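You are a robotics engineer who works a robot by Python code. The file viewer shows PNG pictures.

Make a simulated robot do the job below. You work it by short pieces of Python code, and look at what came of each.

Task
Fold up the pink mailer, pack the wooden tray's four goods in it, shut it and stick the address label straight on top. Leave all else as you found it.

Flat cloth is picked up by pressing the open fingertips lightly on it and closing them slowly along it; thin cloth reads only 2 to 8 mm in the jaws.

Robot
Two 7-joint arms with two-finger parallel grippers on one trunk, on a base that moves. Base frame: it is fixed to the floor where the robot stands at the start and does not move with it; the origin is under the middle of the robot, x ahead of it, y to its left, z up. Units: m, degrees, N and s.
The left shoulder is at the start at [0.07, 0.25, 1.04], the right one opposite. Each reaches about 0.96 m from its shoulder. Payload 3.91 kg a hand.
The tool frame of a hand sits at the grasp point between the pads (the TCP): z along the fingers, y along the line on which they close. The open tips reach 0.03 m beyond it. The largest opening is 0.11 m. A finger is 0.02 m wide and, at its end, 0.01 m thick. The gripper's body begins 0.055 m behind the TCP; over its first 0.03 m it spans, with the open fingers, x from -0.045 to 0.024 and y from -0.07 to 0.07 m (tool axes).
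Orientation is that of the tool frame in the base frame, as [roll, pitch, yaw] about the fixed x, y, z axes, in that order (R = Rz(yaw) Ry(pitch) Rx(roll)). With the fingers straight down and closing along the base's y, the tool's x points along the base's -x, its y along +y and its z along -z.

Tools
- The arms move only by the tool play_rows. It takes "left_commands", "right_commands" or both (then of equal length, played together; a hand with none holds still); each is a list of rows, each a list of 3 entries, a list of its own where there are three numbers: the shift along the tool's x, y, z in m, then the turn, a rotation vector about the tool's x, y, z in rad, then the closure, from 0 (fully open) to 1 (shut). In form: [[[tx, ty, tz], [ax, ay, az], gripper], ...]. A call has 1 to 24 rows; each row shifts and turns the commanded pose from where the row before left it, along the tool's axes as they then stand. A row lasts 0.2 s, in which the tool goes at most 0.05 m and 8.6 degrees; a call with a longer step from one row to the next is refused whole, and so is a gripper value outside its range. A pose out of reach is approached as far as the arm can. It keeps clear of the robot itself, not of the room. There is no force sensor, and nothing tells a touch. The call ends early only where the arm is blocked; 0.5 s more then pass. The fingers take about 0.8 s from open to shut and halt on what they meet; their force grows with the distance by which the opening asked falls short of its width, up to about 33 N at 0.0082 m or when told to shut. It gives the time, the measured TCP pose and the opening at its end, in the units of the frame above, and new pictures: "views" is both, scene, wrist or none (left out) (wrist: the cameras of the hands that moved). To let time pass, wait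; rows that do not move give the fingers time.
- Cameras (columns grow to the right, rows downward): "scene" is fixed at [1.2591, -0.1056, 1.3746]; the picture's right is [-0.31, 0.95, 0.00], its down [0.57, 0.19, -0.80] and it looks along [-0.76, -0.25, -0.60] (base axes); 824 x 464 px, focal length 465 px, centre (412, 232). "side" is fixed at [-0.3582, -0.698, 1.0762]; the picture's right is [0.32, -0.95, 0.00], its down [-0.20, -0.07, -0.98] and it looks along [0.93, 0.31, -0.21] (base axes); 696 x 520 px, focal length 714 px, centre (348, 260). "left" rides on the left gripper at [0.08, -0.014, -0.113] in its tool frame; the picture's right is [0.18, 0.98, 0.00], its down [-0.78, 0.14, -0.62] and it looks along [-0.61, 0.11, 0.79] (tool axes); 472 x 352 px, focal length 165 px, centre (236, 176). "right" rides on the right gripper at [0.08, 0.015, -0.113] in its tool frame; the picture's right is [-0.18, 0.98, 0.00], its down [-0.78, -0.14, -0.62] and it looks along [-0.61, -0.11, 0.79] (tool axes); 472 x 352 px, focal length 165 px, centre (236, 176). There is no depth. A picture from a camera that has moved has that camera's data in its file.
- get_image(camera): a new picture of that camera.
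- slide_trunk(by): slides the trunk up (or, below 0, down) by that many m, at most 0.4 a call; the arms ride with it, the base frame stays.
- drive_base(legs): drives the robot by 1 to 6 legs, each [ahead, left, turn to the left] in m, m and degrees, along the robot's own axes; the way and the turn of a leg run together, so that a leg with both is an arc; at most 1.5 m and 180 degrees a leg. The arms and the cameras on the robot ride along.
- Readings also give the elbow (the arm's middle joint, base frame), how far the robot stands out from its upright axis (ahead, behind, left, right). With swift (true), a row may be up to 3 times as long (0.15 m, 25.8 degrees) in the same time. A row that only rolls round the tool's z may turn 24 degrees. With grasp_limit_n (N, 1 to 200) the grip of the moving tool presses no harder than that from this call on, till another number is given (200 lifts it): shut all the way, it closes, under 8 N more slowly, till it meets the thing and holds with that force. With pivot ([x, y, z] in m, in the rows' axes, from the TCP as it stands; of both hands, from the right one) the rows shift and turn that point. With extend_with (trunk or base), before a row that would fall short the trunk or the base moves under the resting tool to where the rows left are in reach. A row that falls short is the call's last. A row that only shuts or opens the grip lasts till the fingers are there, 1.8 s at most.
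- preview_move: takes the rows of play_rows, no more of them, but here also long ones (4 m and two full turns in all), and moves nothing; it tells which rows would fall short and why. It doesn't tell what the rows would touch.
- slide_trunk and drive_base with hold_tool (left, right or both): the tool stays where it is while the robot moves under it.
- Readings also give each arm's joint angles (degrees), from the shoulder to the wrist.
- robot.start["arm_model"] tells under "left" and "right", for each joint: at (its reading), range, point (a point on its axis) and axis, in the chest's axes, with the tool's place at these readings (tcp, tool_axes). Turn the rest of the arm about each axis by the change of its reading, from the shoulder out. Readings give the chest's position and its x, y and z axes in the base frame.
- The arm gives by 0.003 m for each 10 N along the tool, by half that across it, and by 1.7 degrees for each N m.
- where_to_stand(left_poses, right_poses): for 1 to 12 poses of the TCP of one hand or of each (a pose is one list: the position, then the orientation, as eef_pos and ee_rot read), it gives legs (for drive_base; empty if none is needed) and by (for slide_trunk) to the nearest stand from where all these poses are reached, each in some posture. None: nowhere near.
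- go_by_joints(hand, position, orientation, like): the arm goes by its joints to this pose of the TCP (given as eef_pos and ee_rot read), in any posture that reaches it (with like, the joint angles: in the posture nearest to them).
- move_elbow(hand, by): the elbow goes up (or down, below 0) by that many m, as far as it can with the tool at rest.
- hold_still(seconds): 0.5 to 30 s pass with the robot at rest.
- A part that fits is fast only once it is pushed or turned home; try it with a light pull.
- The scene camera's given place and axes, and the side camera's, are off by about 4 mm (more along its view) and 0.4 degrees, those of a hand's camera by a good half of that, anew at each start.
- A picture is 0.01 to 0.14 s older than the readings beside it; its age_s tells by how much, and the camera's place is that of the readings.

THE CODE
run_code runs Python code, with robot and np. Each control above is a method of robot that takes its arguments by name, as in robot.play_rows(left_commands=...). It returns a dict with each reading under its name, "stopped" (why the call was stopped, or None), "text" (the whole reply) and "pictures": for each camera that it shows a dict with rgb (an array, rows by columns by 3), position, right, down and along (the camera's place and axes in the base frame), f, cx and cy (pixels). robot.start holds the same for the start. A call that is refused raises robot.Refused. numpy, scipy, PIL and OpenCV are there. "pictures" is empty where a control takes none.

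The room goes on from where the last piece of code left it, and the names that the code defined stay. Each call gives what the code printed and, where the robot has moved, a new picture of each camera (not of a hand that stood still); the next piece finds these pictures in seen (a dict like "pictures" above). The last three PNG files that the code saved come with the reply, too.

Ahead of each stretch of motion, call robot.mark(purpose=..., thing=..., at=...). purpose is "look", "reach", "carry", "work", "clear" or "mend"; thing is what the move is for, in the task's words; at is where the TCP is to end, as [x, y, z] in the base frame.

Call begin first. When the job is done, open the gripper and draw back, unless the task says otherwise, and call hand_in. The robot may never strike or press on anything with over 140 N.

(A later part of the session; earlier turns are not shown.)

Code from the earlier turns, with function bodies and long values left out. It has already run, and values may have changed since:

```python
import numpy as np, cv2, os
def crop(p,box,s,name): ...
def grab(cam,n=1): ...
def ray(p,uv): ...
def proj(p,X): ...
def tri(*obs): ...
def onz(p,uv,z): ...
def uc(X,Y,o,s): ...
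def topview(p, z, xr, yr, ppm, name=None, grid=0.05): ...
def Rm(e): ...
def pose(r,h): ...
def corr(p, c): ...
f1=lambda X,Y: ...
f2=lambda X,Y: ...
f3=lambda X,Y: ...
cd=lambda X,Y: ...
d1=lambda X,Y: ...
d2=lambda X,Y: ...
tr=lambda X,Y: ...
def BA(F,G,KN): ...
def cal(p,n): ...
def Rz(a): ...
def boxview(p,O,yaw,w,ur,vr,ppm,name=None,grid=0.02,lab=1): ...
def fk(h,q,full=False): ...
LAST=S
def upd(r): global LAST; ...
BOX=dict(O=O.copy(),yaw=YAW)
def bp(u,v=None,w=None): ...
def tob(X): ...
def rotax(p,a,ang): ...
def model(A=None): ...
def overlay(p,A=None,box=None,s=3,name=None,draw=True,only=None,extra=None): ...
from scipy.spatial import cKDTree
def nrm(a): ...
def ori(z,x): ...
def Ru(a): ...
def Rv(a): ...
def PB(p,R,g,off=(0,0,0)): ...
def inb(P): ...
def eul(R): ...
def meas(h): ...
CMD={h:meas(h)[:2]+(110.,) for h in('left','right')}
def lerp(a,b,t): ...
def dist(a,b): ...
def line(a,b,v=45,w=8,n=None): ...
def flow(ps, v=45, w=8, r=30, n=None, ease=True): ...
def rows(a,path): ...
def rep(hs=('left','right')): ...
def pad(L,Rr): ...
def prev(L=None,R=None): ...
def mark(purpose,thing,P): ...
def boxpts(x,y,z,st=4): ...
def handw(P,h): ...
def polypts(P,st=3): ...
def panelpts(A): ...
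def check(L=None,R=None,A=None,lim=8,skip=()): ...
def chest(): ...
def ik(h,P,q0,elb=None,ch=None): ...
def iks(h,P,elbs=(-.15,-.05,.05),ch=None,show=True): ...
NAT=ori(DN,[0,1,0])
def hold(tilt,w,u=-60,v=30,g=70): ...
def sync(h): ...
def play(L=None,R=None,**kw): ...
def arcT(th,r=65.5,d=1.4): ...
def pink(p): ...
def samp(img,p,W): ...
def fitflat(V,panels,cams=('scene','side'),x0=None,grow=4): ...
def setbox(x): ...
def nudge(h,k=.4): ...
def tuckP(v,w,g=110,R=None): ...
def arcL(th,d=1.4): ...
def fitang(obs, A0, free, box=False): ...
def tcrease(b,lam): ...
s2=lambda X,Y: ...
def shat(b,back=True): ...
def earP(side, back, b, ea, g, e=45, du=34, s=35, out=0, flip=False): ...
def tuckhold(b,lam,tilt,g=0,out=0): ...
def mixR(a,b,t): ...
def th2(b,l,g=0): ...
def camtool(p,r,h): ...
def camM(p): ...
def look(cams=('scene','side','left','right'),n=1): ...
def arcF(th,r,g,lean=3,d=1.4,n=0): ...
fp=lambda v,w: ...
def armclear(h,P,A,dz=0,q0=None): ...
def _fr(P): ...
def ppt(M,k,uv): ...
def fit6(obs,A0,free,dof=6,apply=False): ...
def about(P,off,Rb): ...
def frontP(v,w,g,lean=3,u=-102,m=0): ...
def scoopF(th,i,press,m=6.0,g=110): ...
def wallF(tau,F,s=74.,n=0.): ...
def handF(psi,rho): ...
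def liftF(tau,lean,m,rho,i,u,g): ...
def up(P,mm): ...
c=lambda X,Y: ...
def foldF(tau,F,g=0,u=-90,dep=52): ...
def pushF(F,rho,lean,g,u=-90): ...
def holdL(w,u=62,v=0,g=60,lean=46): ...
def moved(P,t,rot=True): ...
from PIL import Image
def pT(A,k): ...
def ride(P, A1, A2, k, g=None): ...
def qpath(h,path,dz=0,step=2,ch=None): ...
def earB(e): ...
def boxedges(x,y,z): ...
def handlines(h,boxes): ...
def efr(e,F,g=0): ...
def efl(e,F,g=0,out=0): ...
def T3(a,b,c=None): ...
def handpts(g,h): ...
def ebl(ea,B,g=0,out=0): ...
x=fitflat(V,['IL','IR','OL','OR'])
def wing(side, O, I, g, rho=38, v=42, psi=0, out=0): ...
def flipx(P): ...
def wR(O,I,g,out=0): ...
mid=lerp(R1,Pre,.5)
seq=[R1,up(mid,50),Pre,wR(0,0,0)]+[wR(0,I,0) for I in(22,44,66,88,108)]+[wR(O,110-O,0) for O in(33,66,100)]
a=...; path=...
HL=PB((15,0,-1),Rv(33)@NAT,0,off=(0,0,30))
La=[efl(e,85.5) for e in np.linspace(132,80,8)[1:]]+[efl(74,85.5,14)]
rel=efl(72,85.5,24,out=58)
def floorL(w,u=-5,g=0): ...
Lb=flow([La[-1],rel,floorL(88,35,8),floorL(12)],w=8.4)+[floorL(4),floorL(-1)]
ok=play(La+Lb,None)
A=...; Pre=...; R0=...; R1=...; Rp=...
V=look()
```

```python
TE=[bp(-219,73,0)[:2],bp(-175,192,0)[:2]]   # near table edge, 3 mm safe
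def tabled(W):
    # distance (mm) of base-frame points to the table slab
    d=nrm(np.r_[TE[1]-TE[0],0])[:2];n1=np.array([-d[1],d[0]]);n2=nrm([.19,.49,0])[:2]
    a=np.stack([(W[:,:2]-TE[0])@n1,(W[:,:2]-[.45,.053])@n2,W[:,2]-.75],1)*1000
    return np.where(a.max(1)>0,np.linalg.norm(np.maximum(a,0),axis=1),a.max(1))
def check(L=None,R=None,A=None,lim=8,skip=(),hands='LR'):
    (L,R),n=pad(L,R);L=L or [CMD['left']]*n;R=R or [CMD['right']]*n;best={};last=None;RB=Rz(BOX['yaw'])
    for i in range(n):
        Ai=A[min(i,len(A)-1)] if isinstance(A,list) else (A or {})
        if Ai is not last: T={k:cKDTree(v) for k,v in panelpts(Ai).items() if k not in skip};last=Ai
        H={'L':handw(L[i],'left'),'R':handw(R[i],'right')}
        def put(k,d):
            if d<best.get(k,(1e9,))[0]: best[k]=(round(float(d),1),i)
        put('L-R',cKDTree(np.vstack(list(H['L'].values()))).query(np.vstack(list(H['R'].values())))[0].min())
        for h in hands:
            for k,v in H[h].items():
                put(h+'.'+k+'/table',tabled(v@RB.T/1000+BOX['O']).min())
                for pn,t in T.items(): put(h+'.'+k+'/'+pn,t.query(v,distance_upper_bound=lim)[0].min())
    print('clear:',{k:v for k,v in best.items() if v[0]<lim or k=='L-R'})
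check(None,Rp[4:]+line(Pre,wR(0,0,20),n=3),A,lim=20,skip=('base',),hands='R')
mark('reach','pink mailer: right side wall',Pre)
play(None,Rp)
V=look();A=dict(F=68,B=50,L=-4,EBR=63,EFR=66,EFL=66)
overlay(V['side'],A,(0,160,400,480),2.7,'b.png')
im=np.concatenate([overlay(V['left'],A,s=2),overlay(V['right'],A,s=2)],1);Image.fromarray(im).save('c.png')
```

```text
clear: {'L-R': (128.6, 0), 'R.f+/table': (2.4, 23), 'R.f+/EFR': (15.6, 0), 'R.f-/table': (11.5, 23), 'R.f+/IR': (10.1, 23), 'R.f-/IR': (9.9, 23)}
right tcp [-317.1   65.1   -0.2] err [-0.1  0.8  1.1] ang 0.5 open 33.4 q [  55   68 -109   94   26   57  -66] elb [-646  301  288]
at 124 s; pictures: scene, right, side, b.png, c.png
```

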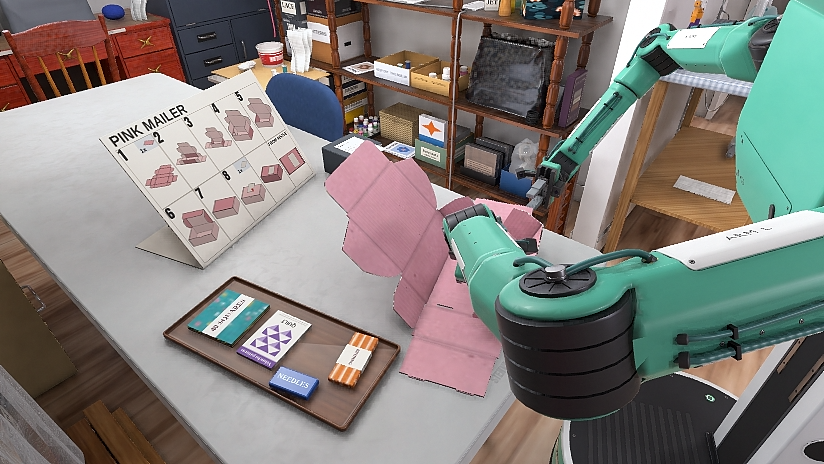

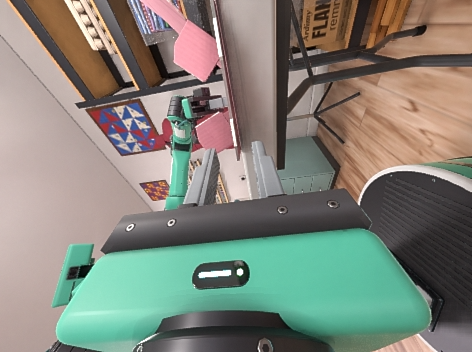

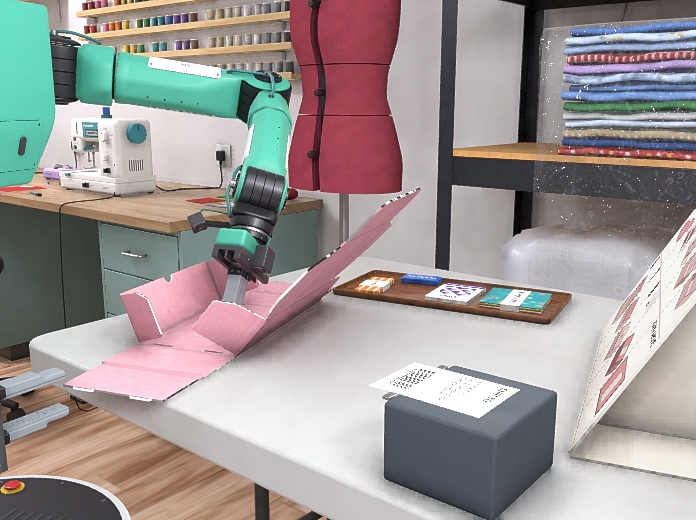

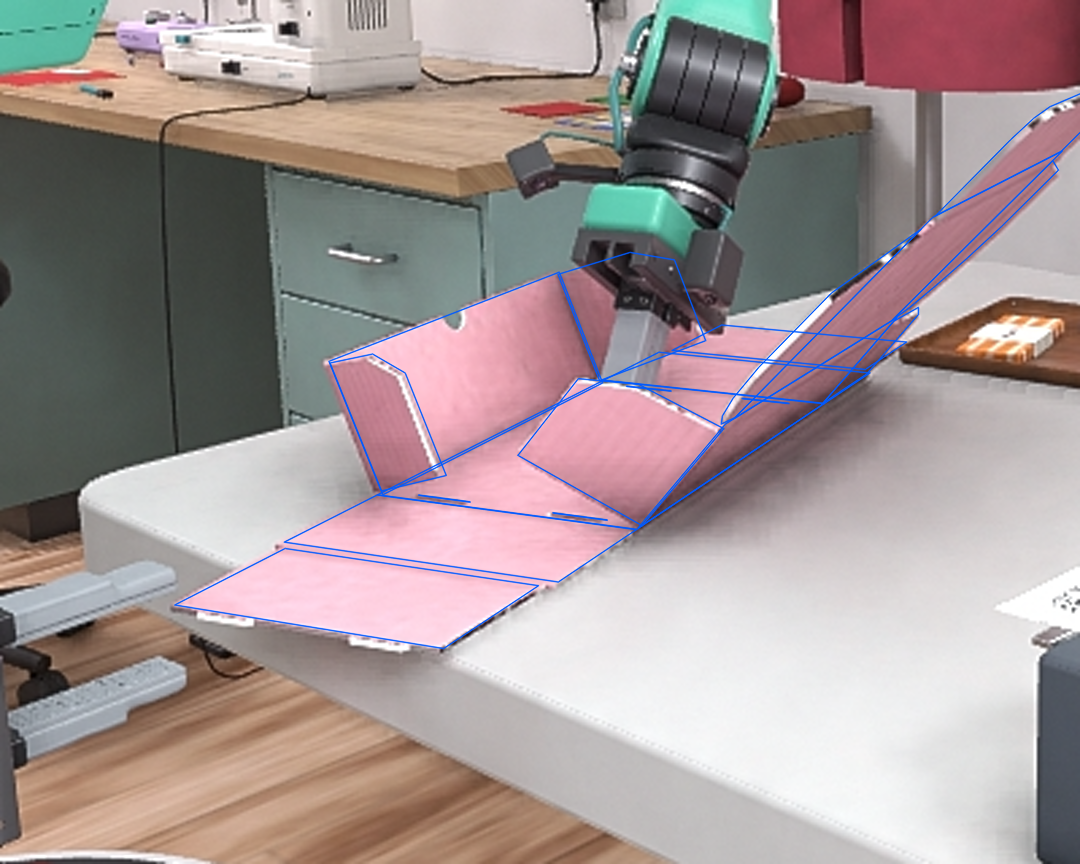

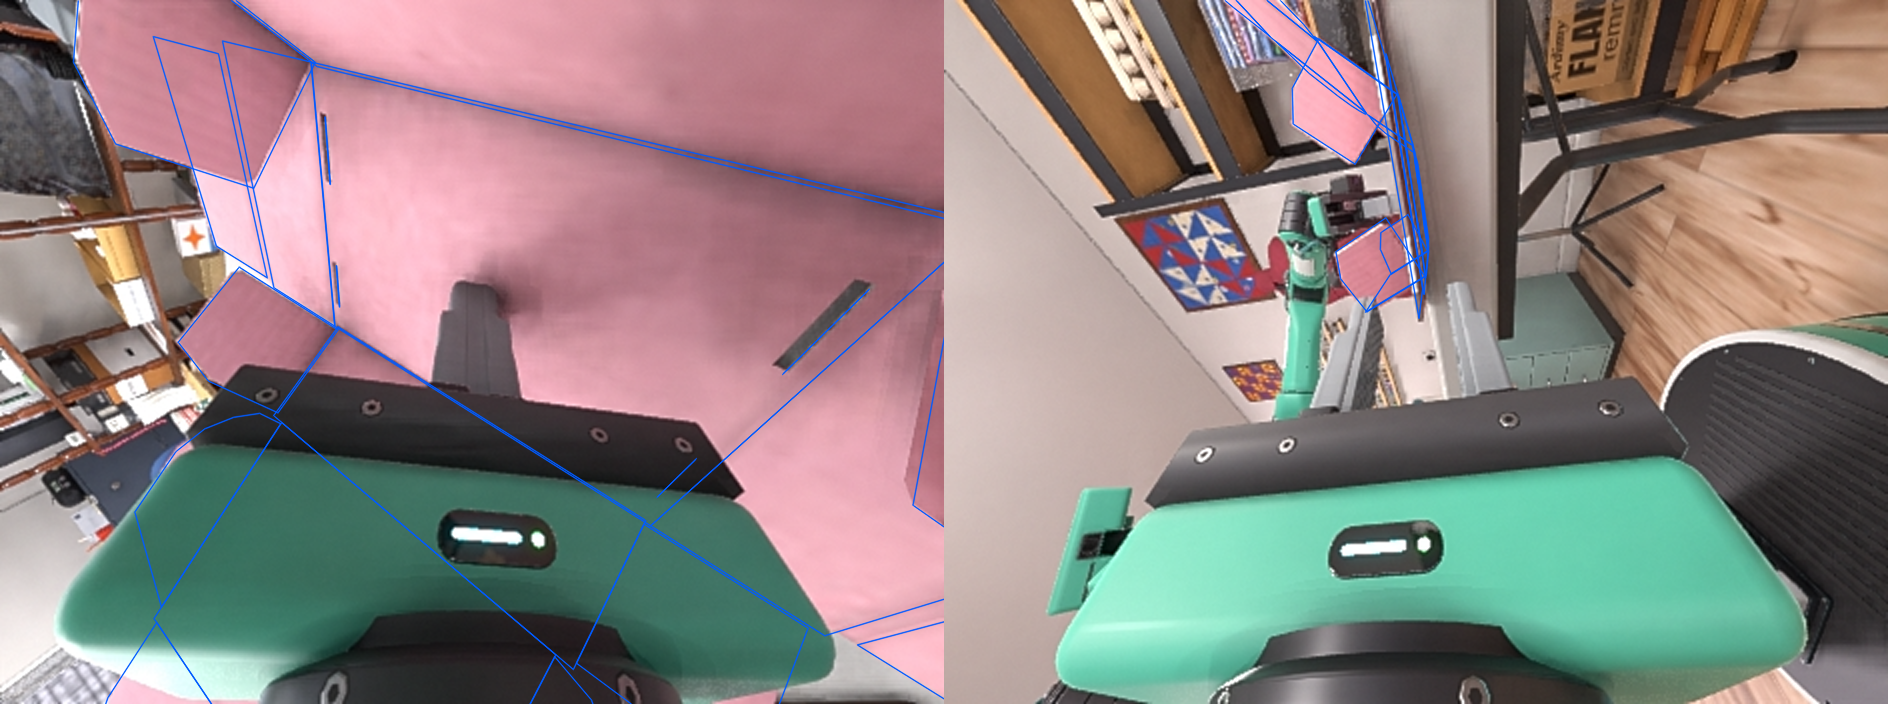

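```python
Rp=line(CMD['right'],wR(0,0,14),n=3)+[wR(0,0,0)]
mark('reach','pink mailer: right side wall',Rp[-1])
if play(None,Rp) and LAST['right_opening']>.001:
    Is=[3]+list(np.linspace(0,110,15)[1:])
    Rp=[wR(min(I/10,2),I,0) for I in Is]
    mark('work','pink mailer: right inner wall crease',Rp[-1])
    play(None,Rp)
V=look();A=dict(F=67,B=50,L=-4,EBR=63,EFR=64,EFL=66,OR=2,IR=110);rep()
overlay(V['side'],A,(0,160,400,480),2.7,'b.png')
im=np.concatenate([overlay(V['left'],A,s=2),overlay(V['right'],A,s=2)],1);Image.fromarray(im).save('c.png')
```

```text
right tcp [-263.1   50.7    1. ] err [-0.1  1.   2.3] ang 0.3 open 2.4 q [  56   64 -109   96   29   51  -68] elb [-628  282  273]
right tcp [-171.    50.3   68.6] err [-1.9  0.5  0.2] ang 1.1 open 2.4 q [  90   29 -115  120 -116   93   96] elb [-441   83  382]
left tcp [12.1 -0.6 28.8] err [ 0.7 -0.6  4.6] ang 0.2 open 0.1 q [  82   32 -110  100  -82   38 -124] elb [422 148 334]
right tcp [-171.    50.3   68.6] err [-1.9  0.5  0.2] ang 1.1 open 2.4 q [  90   29 -115  120 -116   93   96] elb [-441   83  382]
at 131 s; pictures: scene, right, side, b.png, c.png
```

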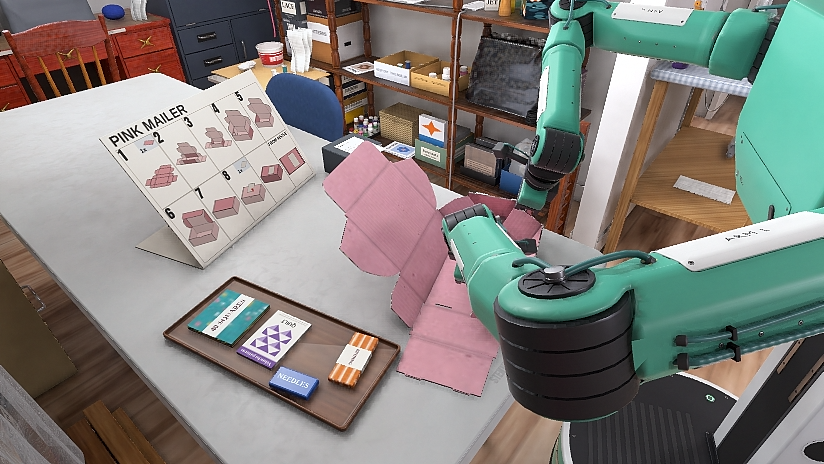

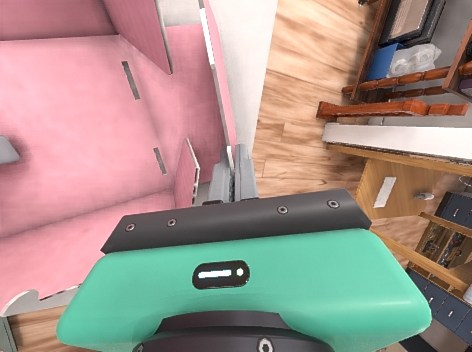

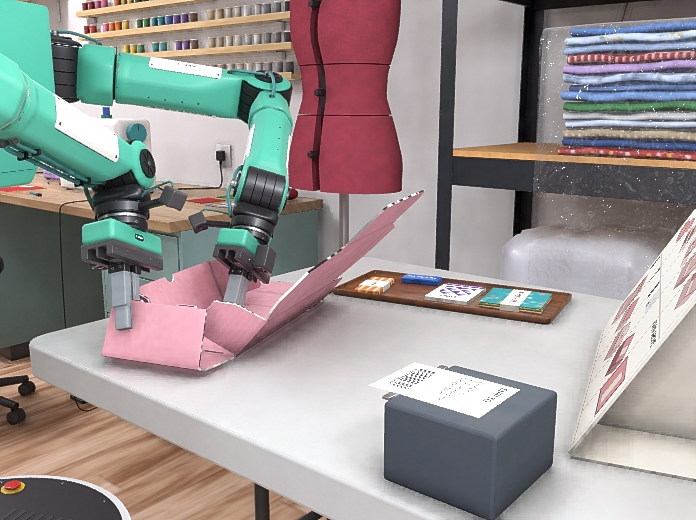

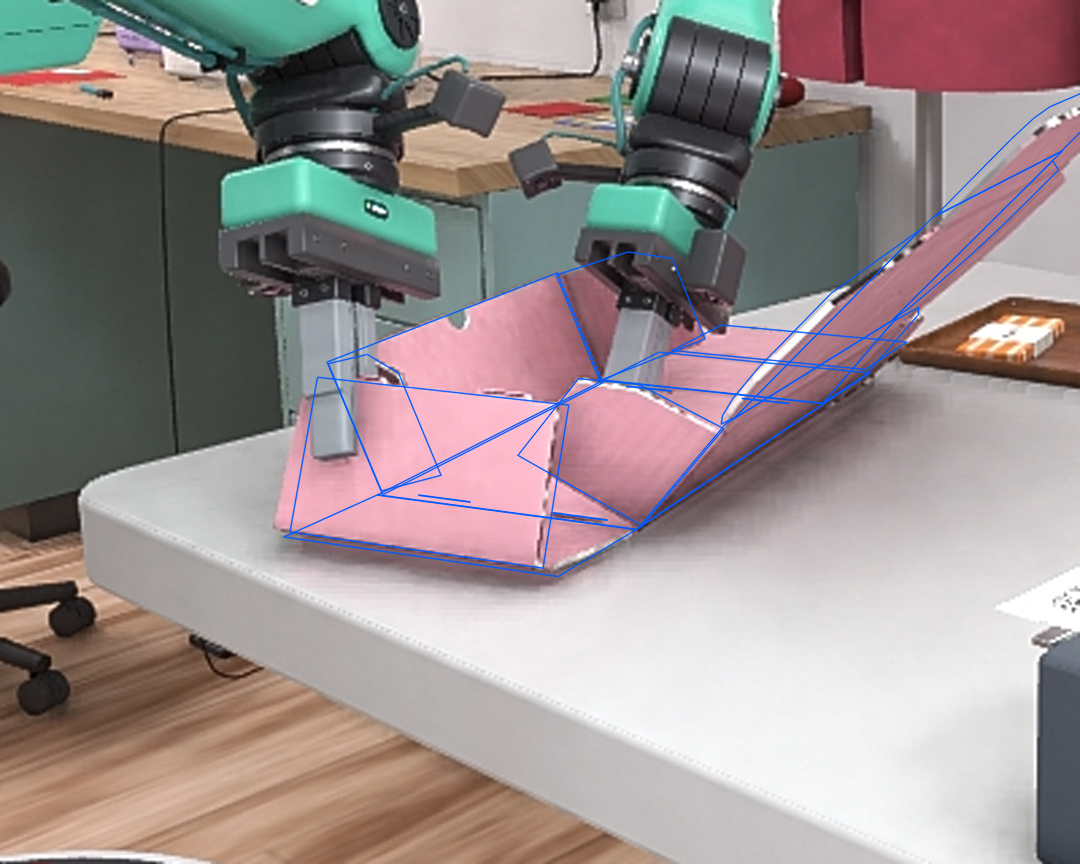

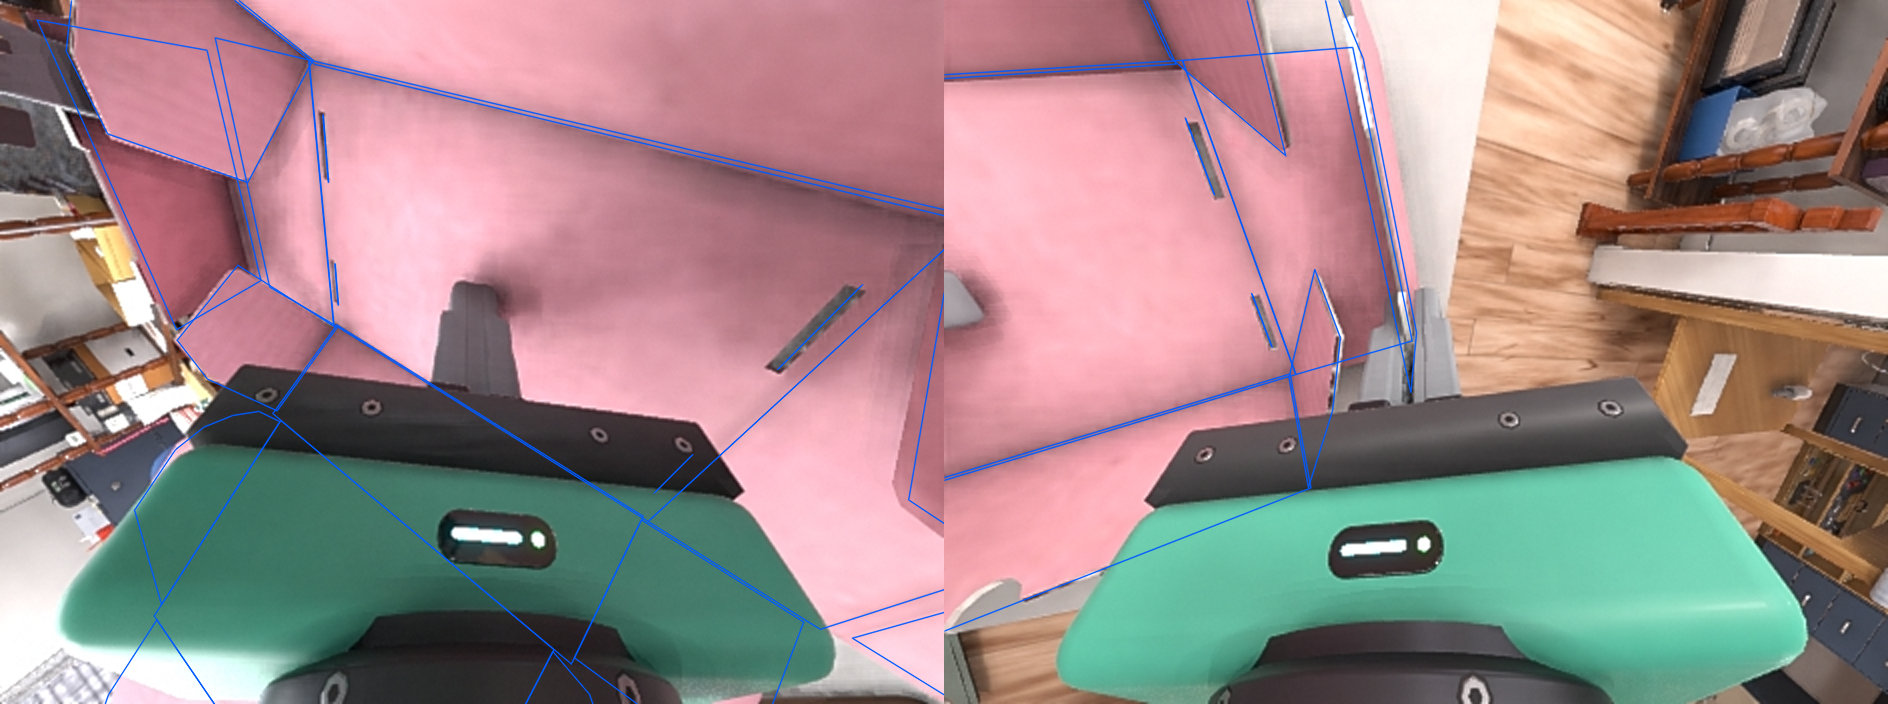

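```python
V=look(n=4)
crop(V['side'],(165,295,255,385),11,'a.png')
crop(V['left'],(20,0,200,190),6,'b.png')
crop(V['right'],(90,0,260,250),5,'c.png')
print(fitflat(V,['IL','OL'],cams=('scene',)))
```

```text
fit ('scene',) [ 7.79  9.93 -4.59] med 0.0063
[ 7.7919  9.9265 -4.5899]
at 131 s; pictures: a.png, b.png, c.png
```

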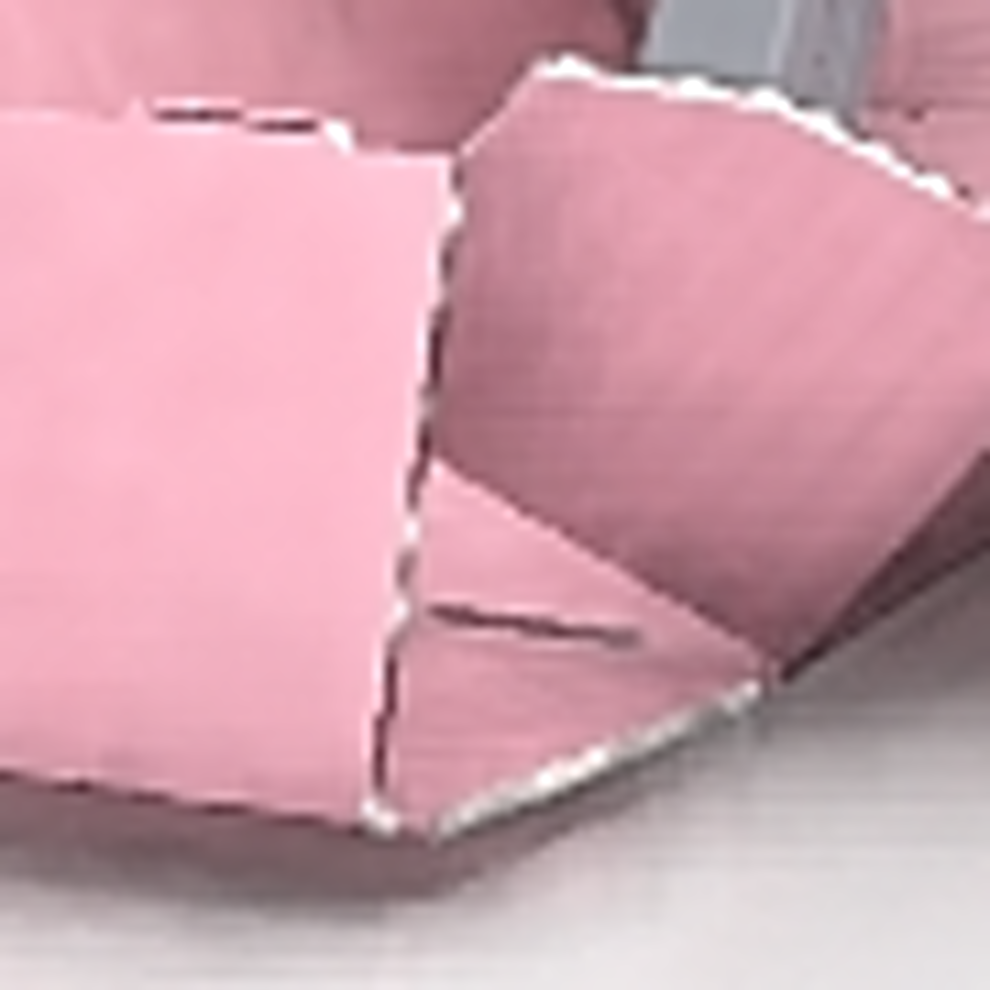

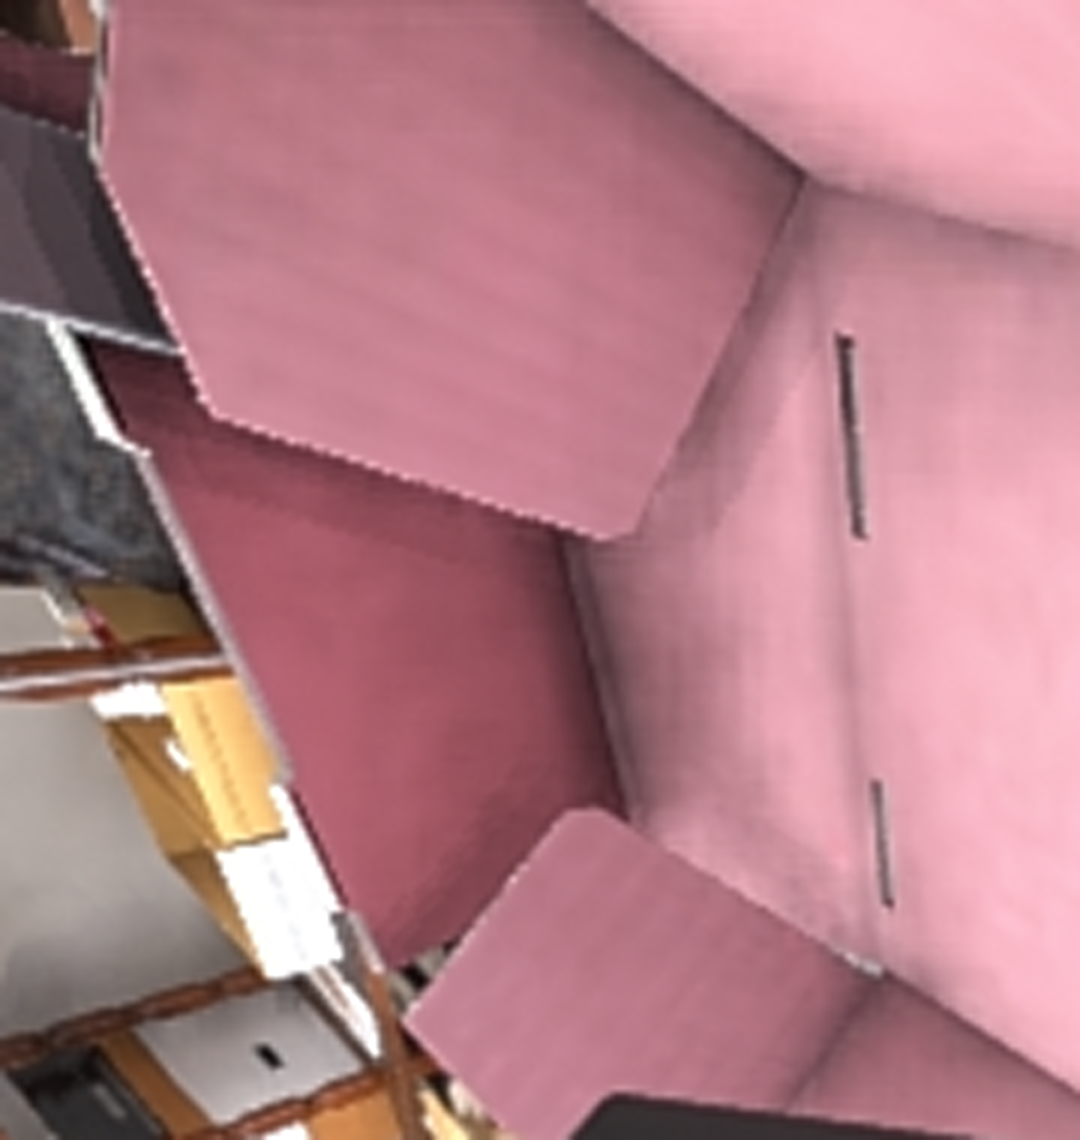

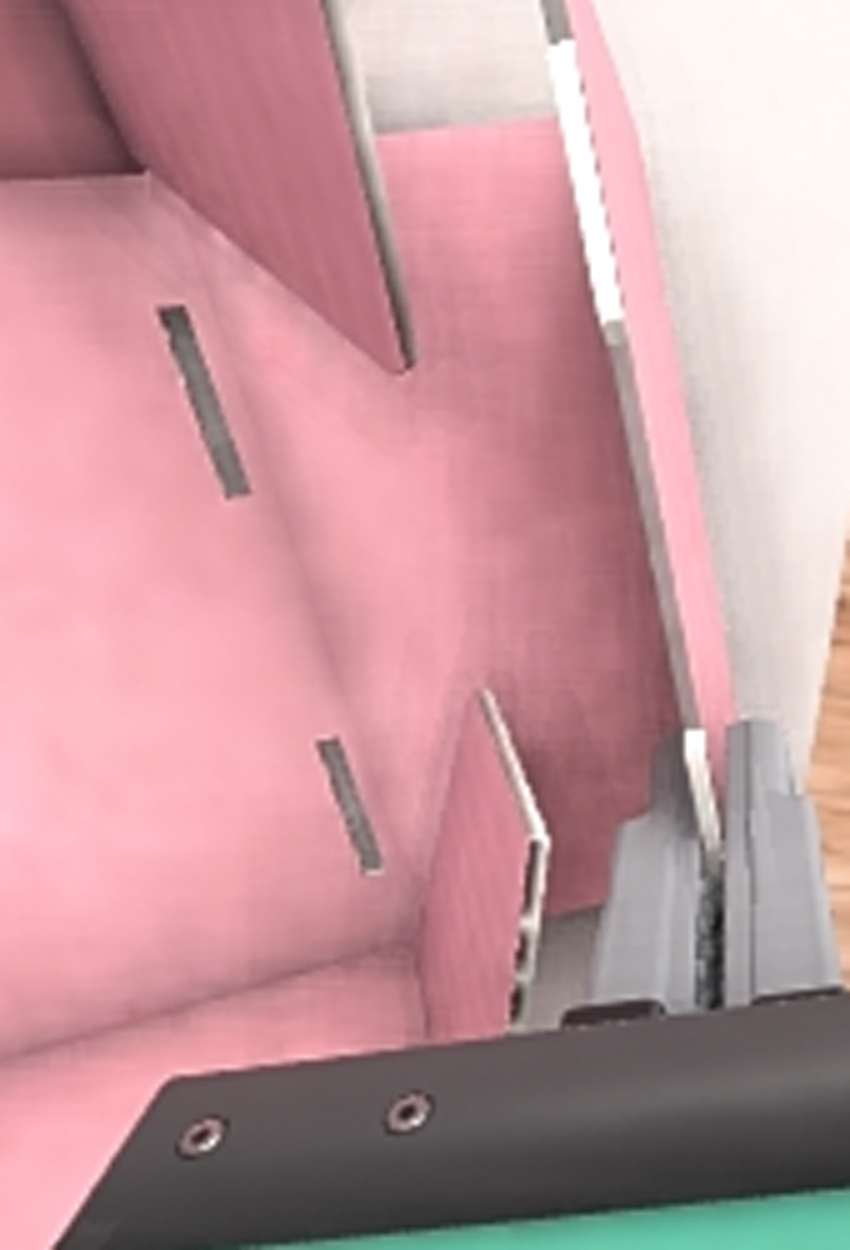

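```python
Os=[4,9]+list(np.linspace(9,98,9)[1:])
OI=[(O,np.interp(O,[2,98],[112,118])-O) for O in Os]
Rp=[wR(O,I,0) for O,I in OI]
As=[dict(F=67,B=50,L=-4,EBR=max(63,O),EFR=max(64,O),EFL=66,OR=O,IR=I) for O,I in OI]
check(None,Rp,As,lim=20,skip=('IR',),hands='R');prev(None,Rp)
mark('work','pink mailer: right outer side wall',Rp[-1])
play(None,Rp)
V=look();A=As[-1];rep()
overlay(V['side'],A,(0,160,400,480),2.7,'b.png')
im=np.concatenate([overlay(V['left'],A,s=2),overlay(V['right'],A,s=2)],1);Image.fromarray(im).save('c.png')
```

```text
clear: {'L-R': (33.9, 9), 'R.f-/EFR': (8.1, 0), 'R.f+/EFR': (18.9, 4)}
preview: every row is in reach
right tcp [-72.8  49.7 137.9] err [ 0.4 -0.1  1.4] ang 0.3 open 2.5 q [  97   12 -111  111 -100  100   98] elb [-332   57  430]
left tcp [12.  -0.5 28.7] err [ 0.6 -0.5  4.5] ang 0.4 open 0.1 q [  82   32 -110  100  -83   38 -124] elb [426 144 335]
right tcp [-72.8  49.7 137.9] err [ 0.4 -0.1  1.4] ang 0.3 open 2.5 q [  97   12 -111  111 -100  100   98] elb [-332   57  430]
at 133 s; pictures: scene, right, side, b.png, c.png
```

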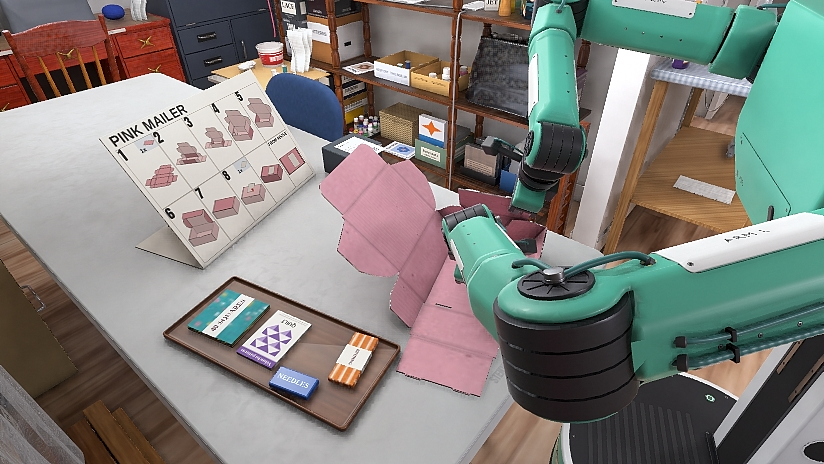

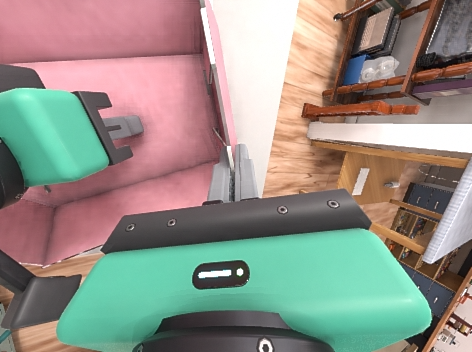

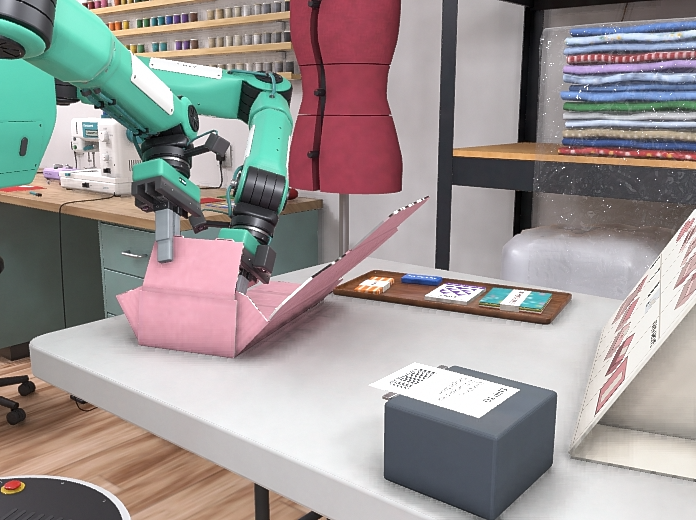

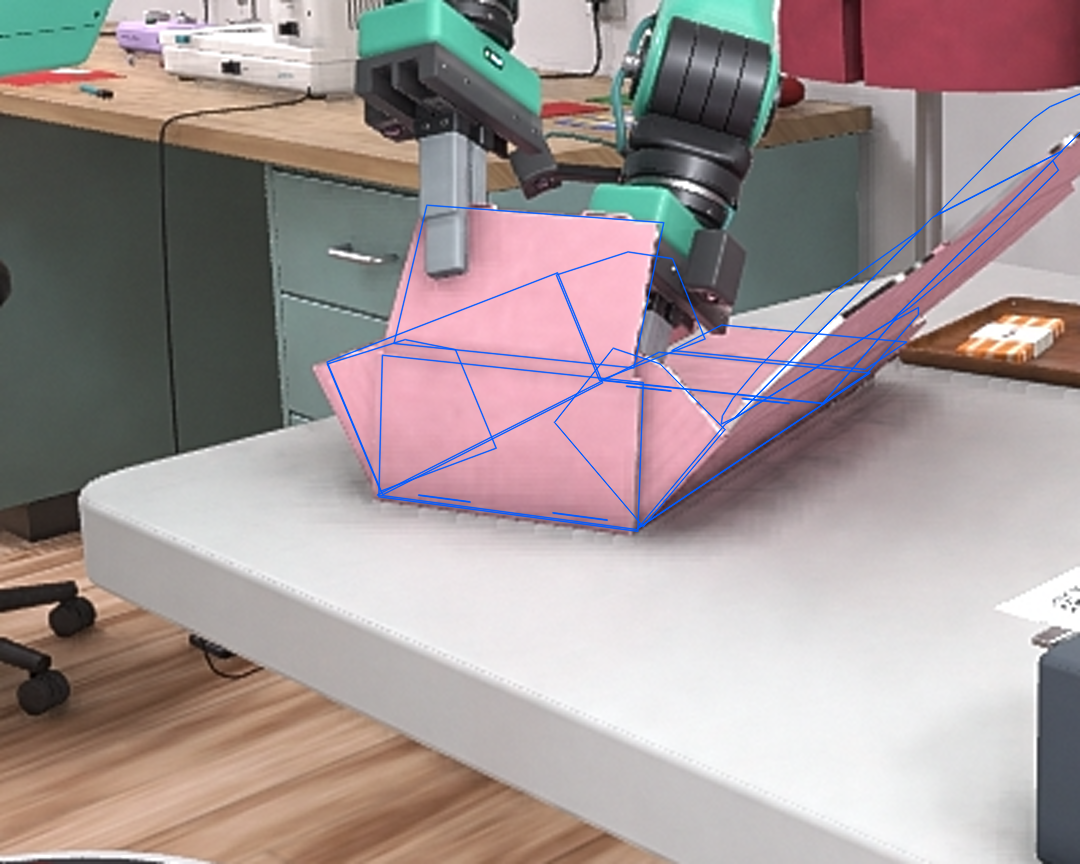

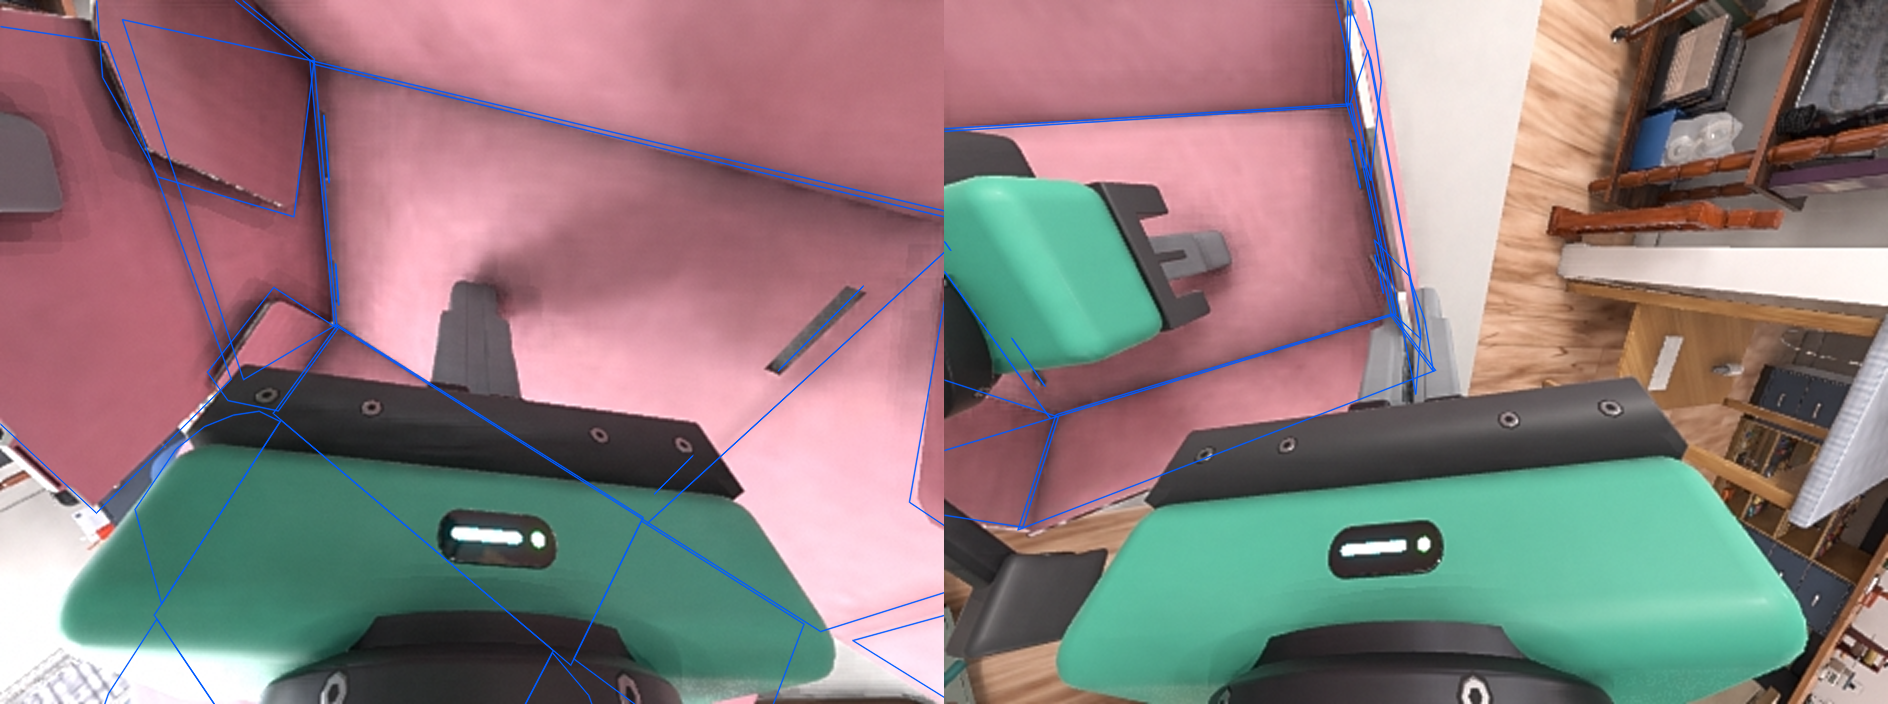

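```python
sd=V['side'];sc=V['scene']
obs=[(sd,uc(313,367,(0,160),2.7),'F',(-113.5,149,-2.5)),(sd,uc(724,440,(0,160),2.7),'B',(-113.5,-149)),(sd,(428,199),'T',(90,-364)),(sc,(337,249),'DL',(171,-266)),(sc,(389,306),'EBL',(184,-131))]
A,_=fit6(obs,dict(F=62,B=46,L=-4,EBR=98,EFR=98,EFL=66,OR=98,IR=20),['F','B','L'],dof=0)
Rp=[wR(O,np.interp(O,[60,98],[108,118])-O,0) for O in(93,83,73,65,60)]
FR=dict(O=BOX['O'].copy(),yaw=BOX['yaw'])   # frame of the right hand's pinch
setbox([7.8,9.9,-4.6])
L0=CMD['left'];Pre=ebl(0,47,36,out=62)
print(dist(L0,Pre))
Lp=flow([L0,up(L0,50),up(lerp(L0,Pre,.3),95),up(lerp(L0,Pre,.7),75),Pre],w=8.5)
A.update(OR=60,IR=48,EFR=75,EBR=70);print(len(Lp))
check(Lp+line(Pre,ebl(0,47,16),n=3),[Rp[-1]],A,lim=20,skip=('base',),hands='L');prev(Lp+[ebl(0,47,16)],None)
qpath('left',Lp,step=3)
```

```text
t [-0.  0. -0.] rot [ 0. -0. -0.] {'F': 61.7, 'B': 44.7, 'L': -1.8} 
res [ 0.1  0.3  3.1 -1.3  3.3 -4.   0.3  2.6  2.   3.6]
(np.float64(252.6034912604257), np.float64(122.39283965476471))
17
clear: {'L-R': (75.3, 1), 'L.f+/table': (17.4, 0), 'L.f-/table': (7.7, 19), 'L.body/table': (15.6, 19), 'L.f-/EBL': (5.5, 19), 'L.f+/EBL': (8.9, 19), 'L.cam/DL': (18.6, 19)}
preview: every row is in reach
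0 [  82   32 -108  100  -83   40 -123] err 0.0 [428 152 335]
3 [  81   35  -96   96  -72   59 -113] err 0.0 [445 163 335]
6 [  81   35  -92   85  -60   72 -103] err 0.0 [445 163 335]
9 [ 81  34 -94  72 -49  81 -92] err 0.0 [436 157 335]
12 [  82   30 -102   57  -36   88  -83] err 0.0 [417 144 335]
15 [  84   19 -136   33    1   97  -82] err 0.0 [352 112 335]
16 [  83   16 -147   27   12  101  -82] err 0.0 [332 107 325]
at 134 s; pictures: scene, side
```

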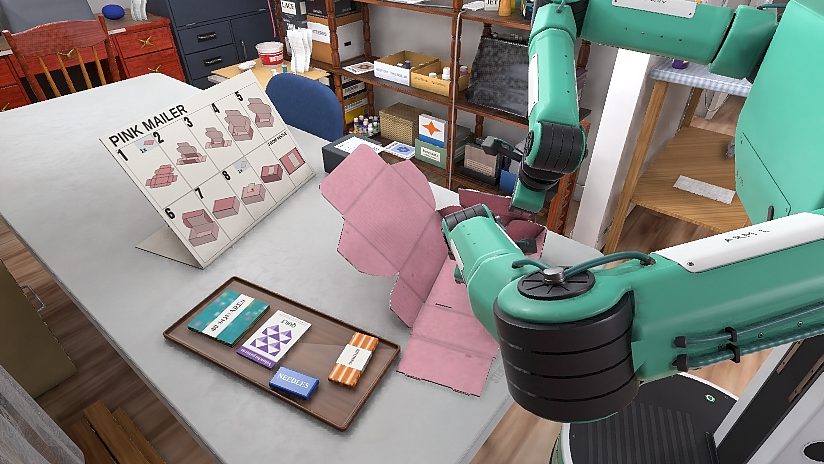

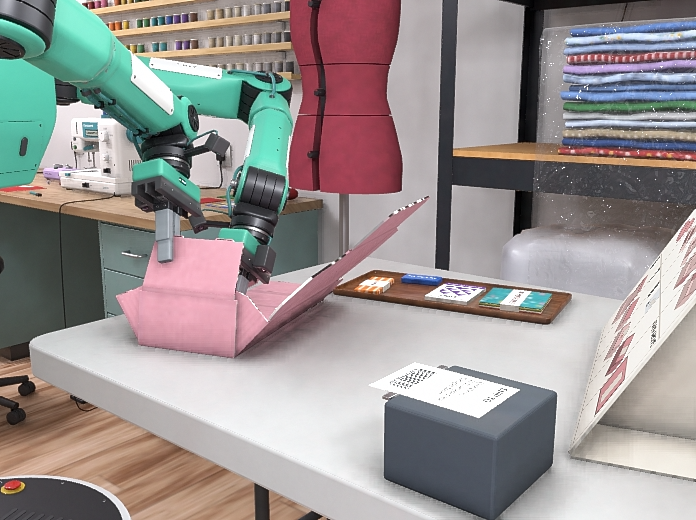

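```python
Pre=ebl(0,56,40,out=58)
Lp=flow([L0,up(L0,50),up(lerp(L0,Pre,.3),90),up(lerp(L0,Pre,.7),70),Pre],w=8.5)
A.update(B=45.5,L=-4)
check(Lp+line(Pre,ebl(0,56,34),n=3),[Rp[-1]],A,lim=25,skip=('base',),hands='L')
mark('reach','pink mailer: left back ear',Pre)
play([L0]*4+Lp,Rp)
V=look(n=2)
overlay(V['side'],A,(40,160,440,480),2.7,'b.png');overlay(V['scene'],A,(300,100,600,400),3.2,'a.png')
im=np.concatenate([overlay(V['left'],A,s=2),overlay(V['right'],A,s=2)],1);Image.fromarray(im).save('c.png')
```

```text
clear: {'L-R': (75.9, 1), 'L.f+/table': (17.6, 0), 'L.f-/table': (7.3, 18), 'L.f-/EBL': (5.3, 18), 'L.f-/DL': (23.4, 13), 'L.f+/EBL': (21.3, 18)}
left tcp [ 216.4 -125.1   73.4] err [0.5 0.1 0.3] ang 0.1 open 40.1 q [  80   31 -107   48  -25   88  -74] elb [418 153 316]
right tcp [-132.8   49.9  133.1] err [0.9 1.4 0.9] ang 0.4 open 2.5 q [  98   26 -110  121 -106   92   97] elb [-428   75  425]
at 140 s; pictures: scene, right, left, side, b.png, a.png, c.png
```

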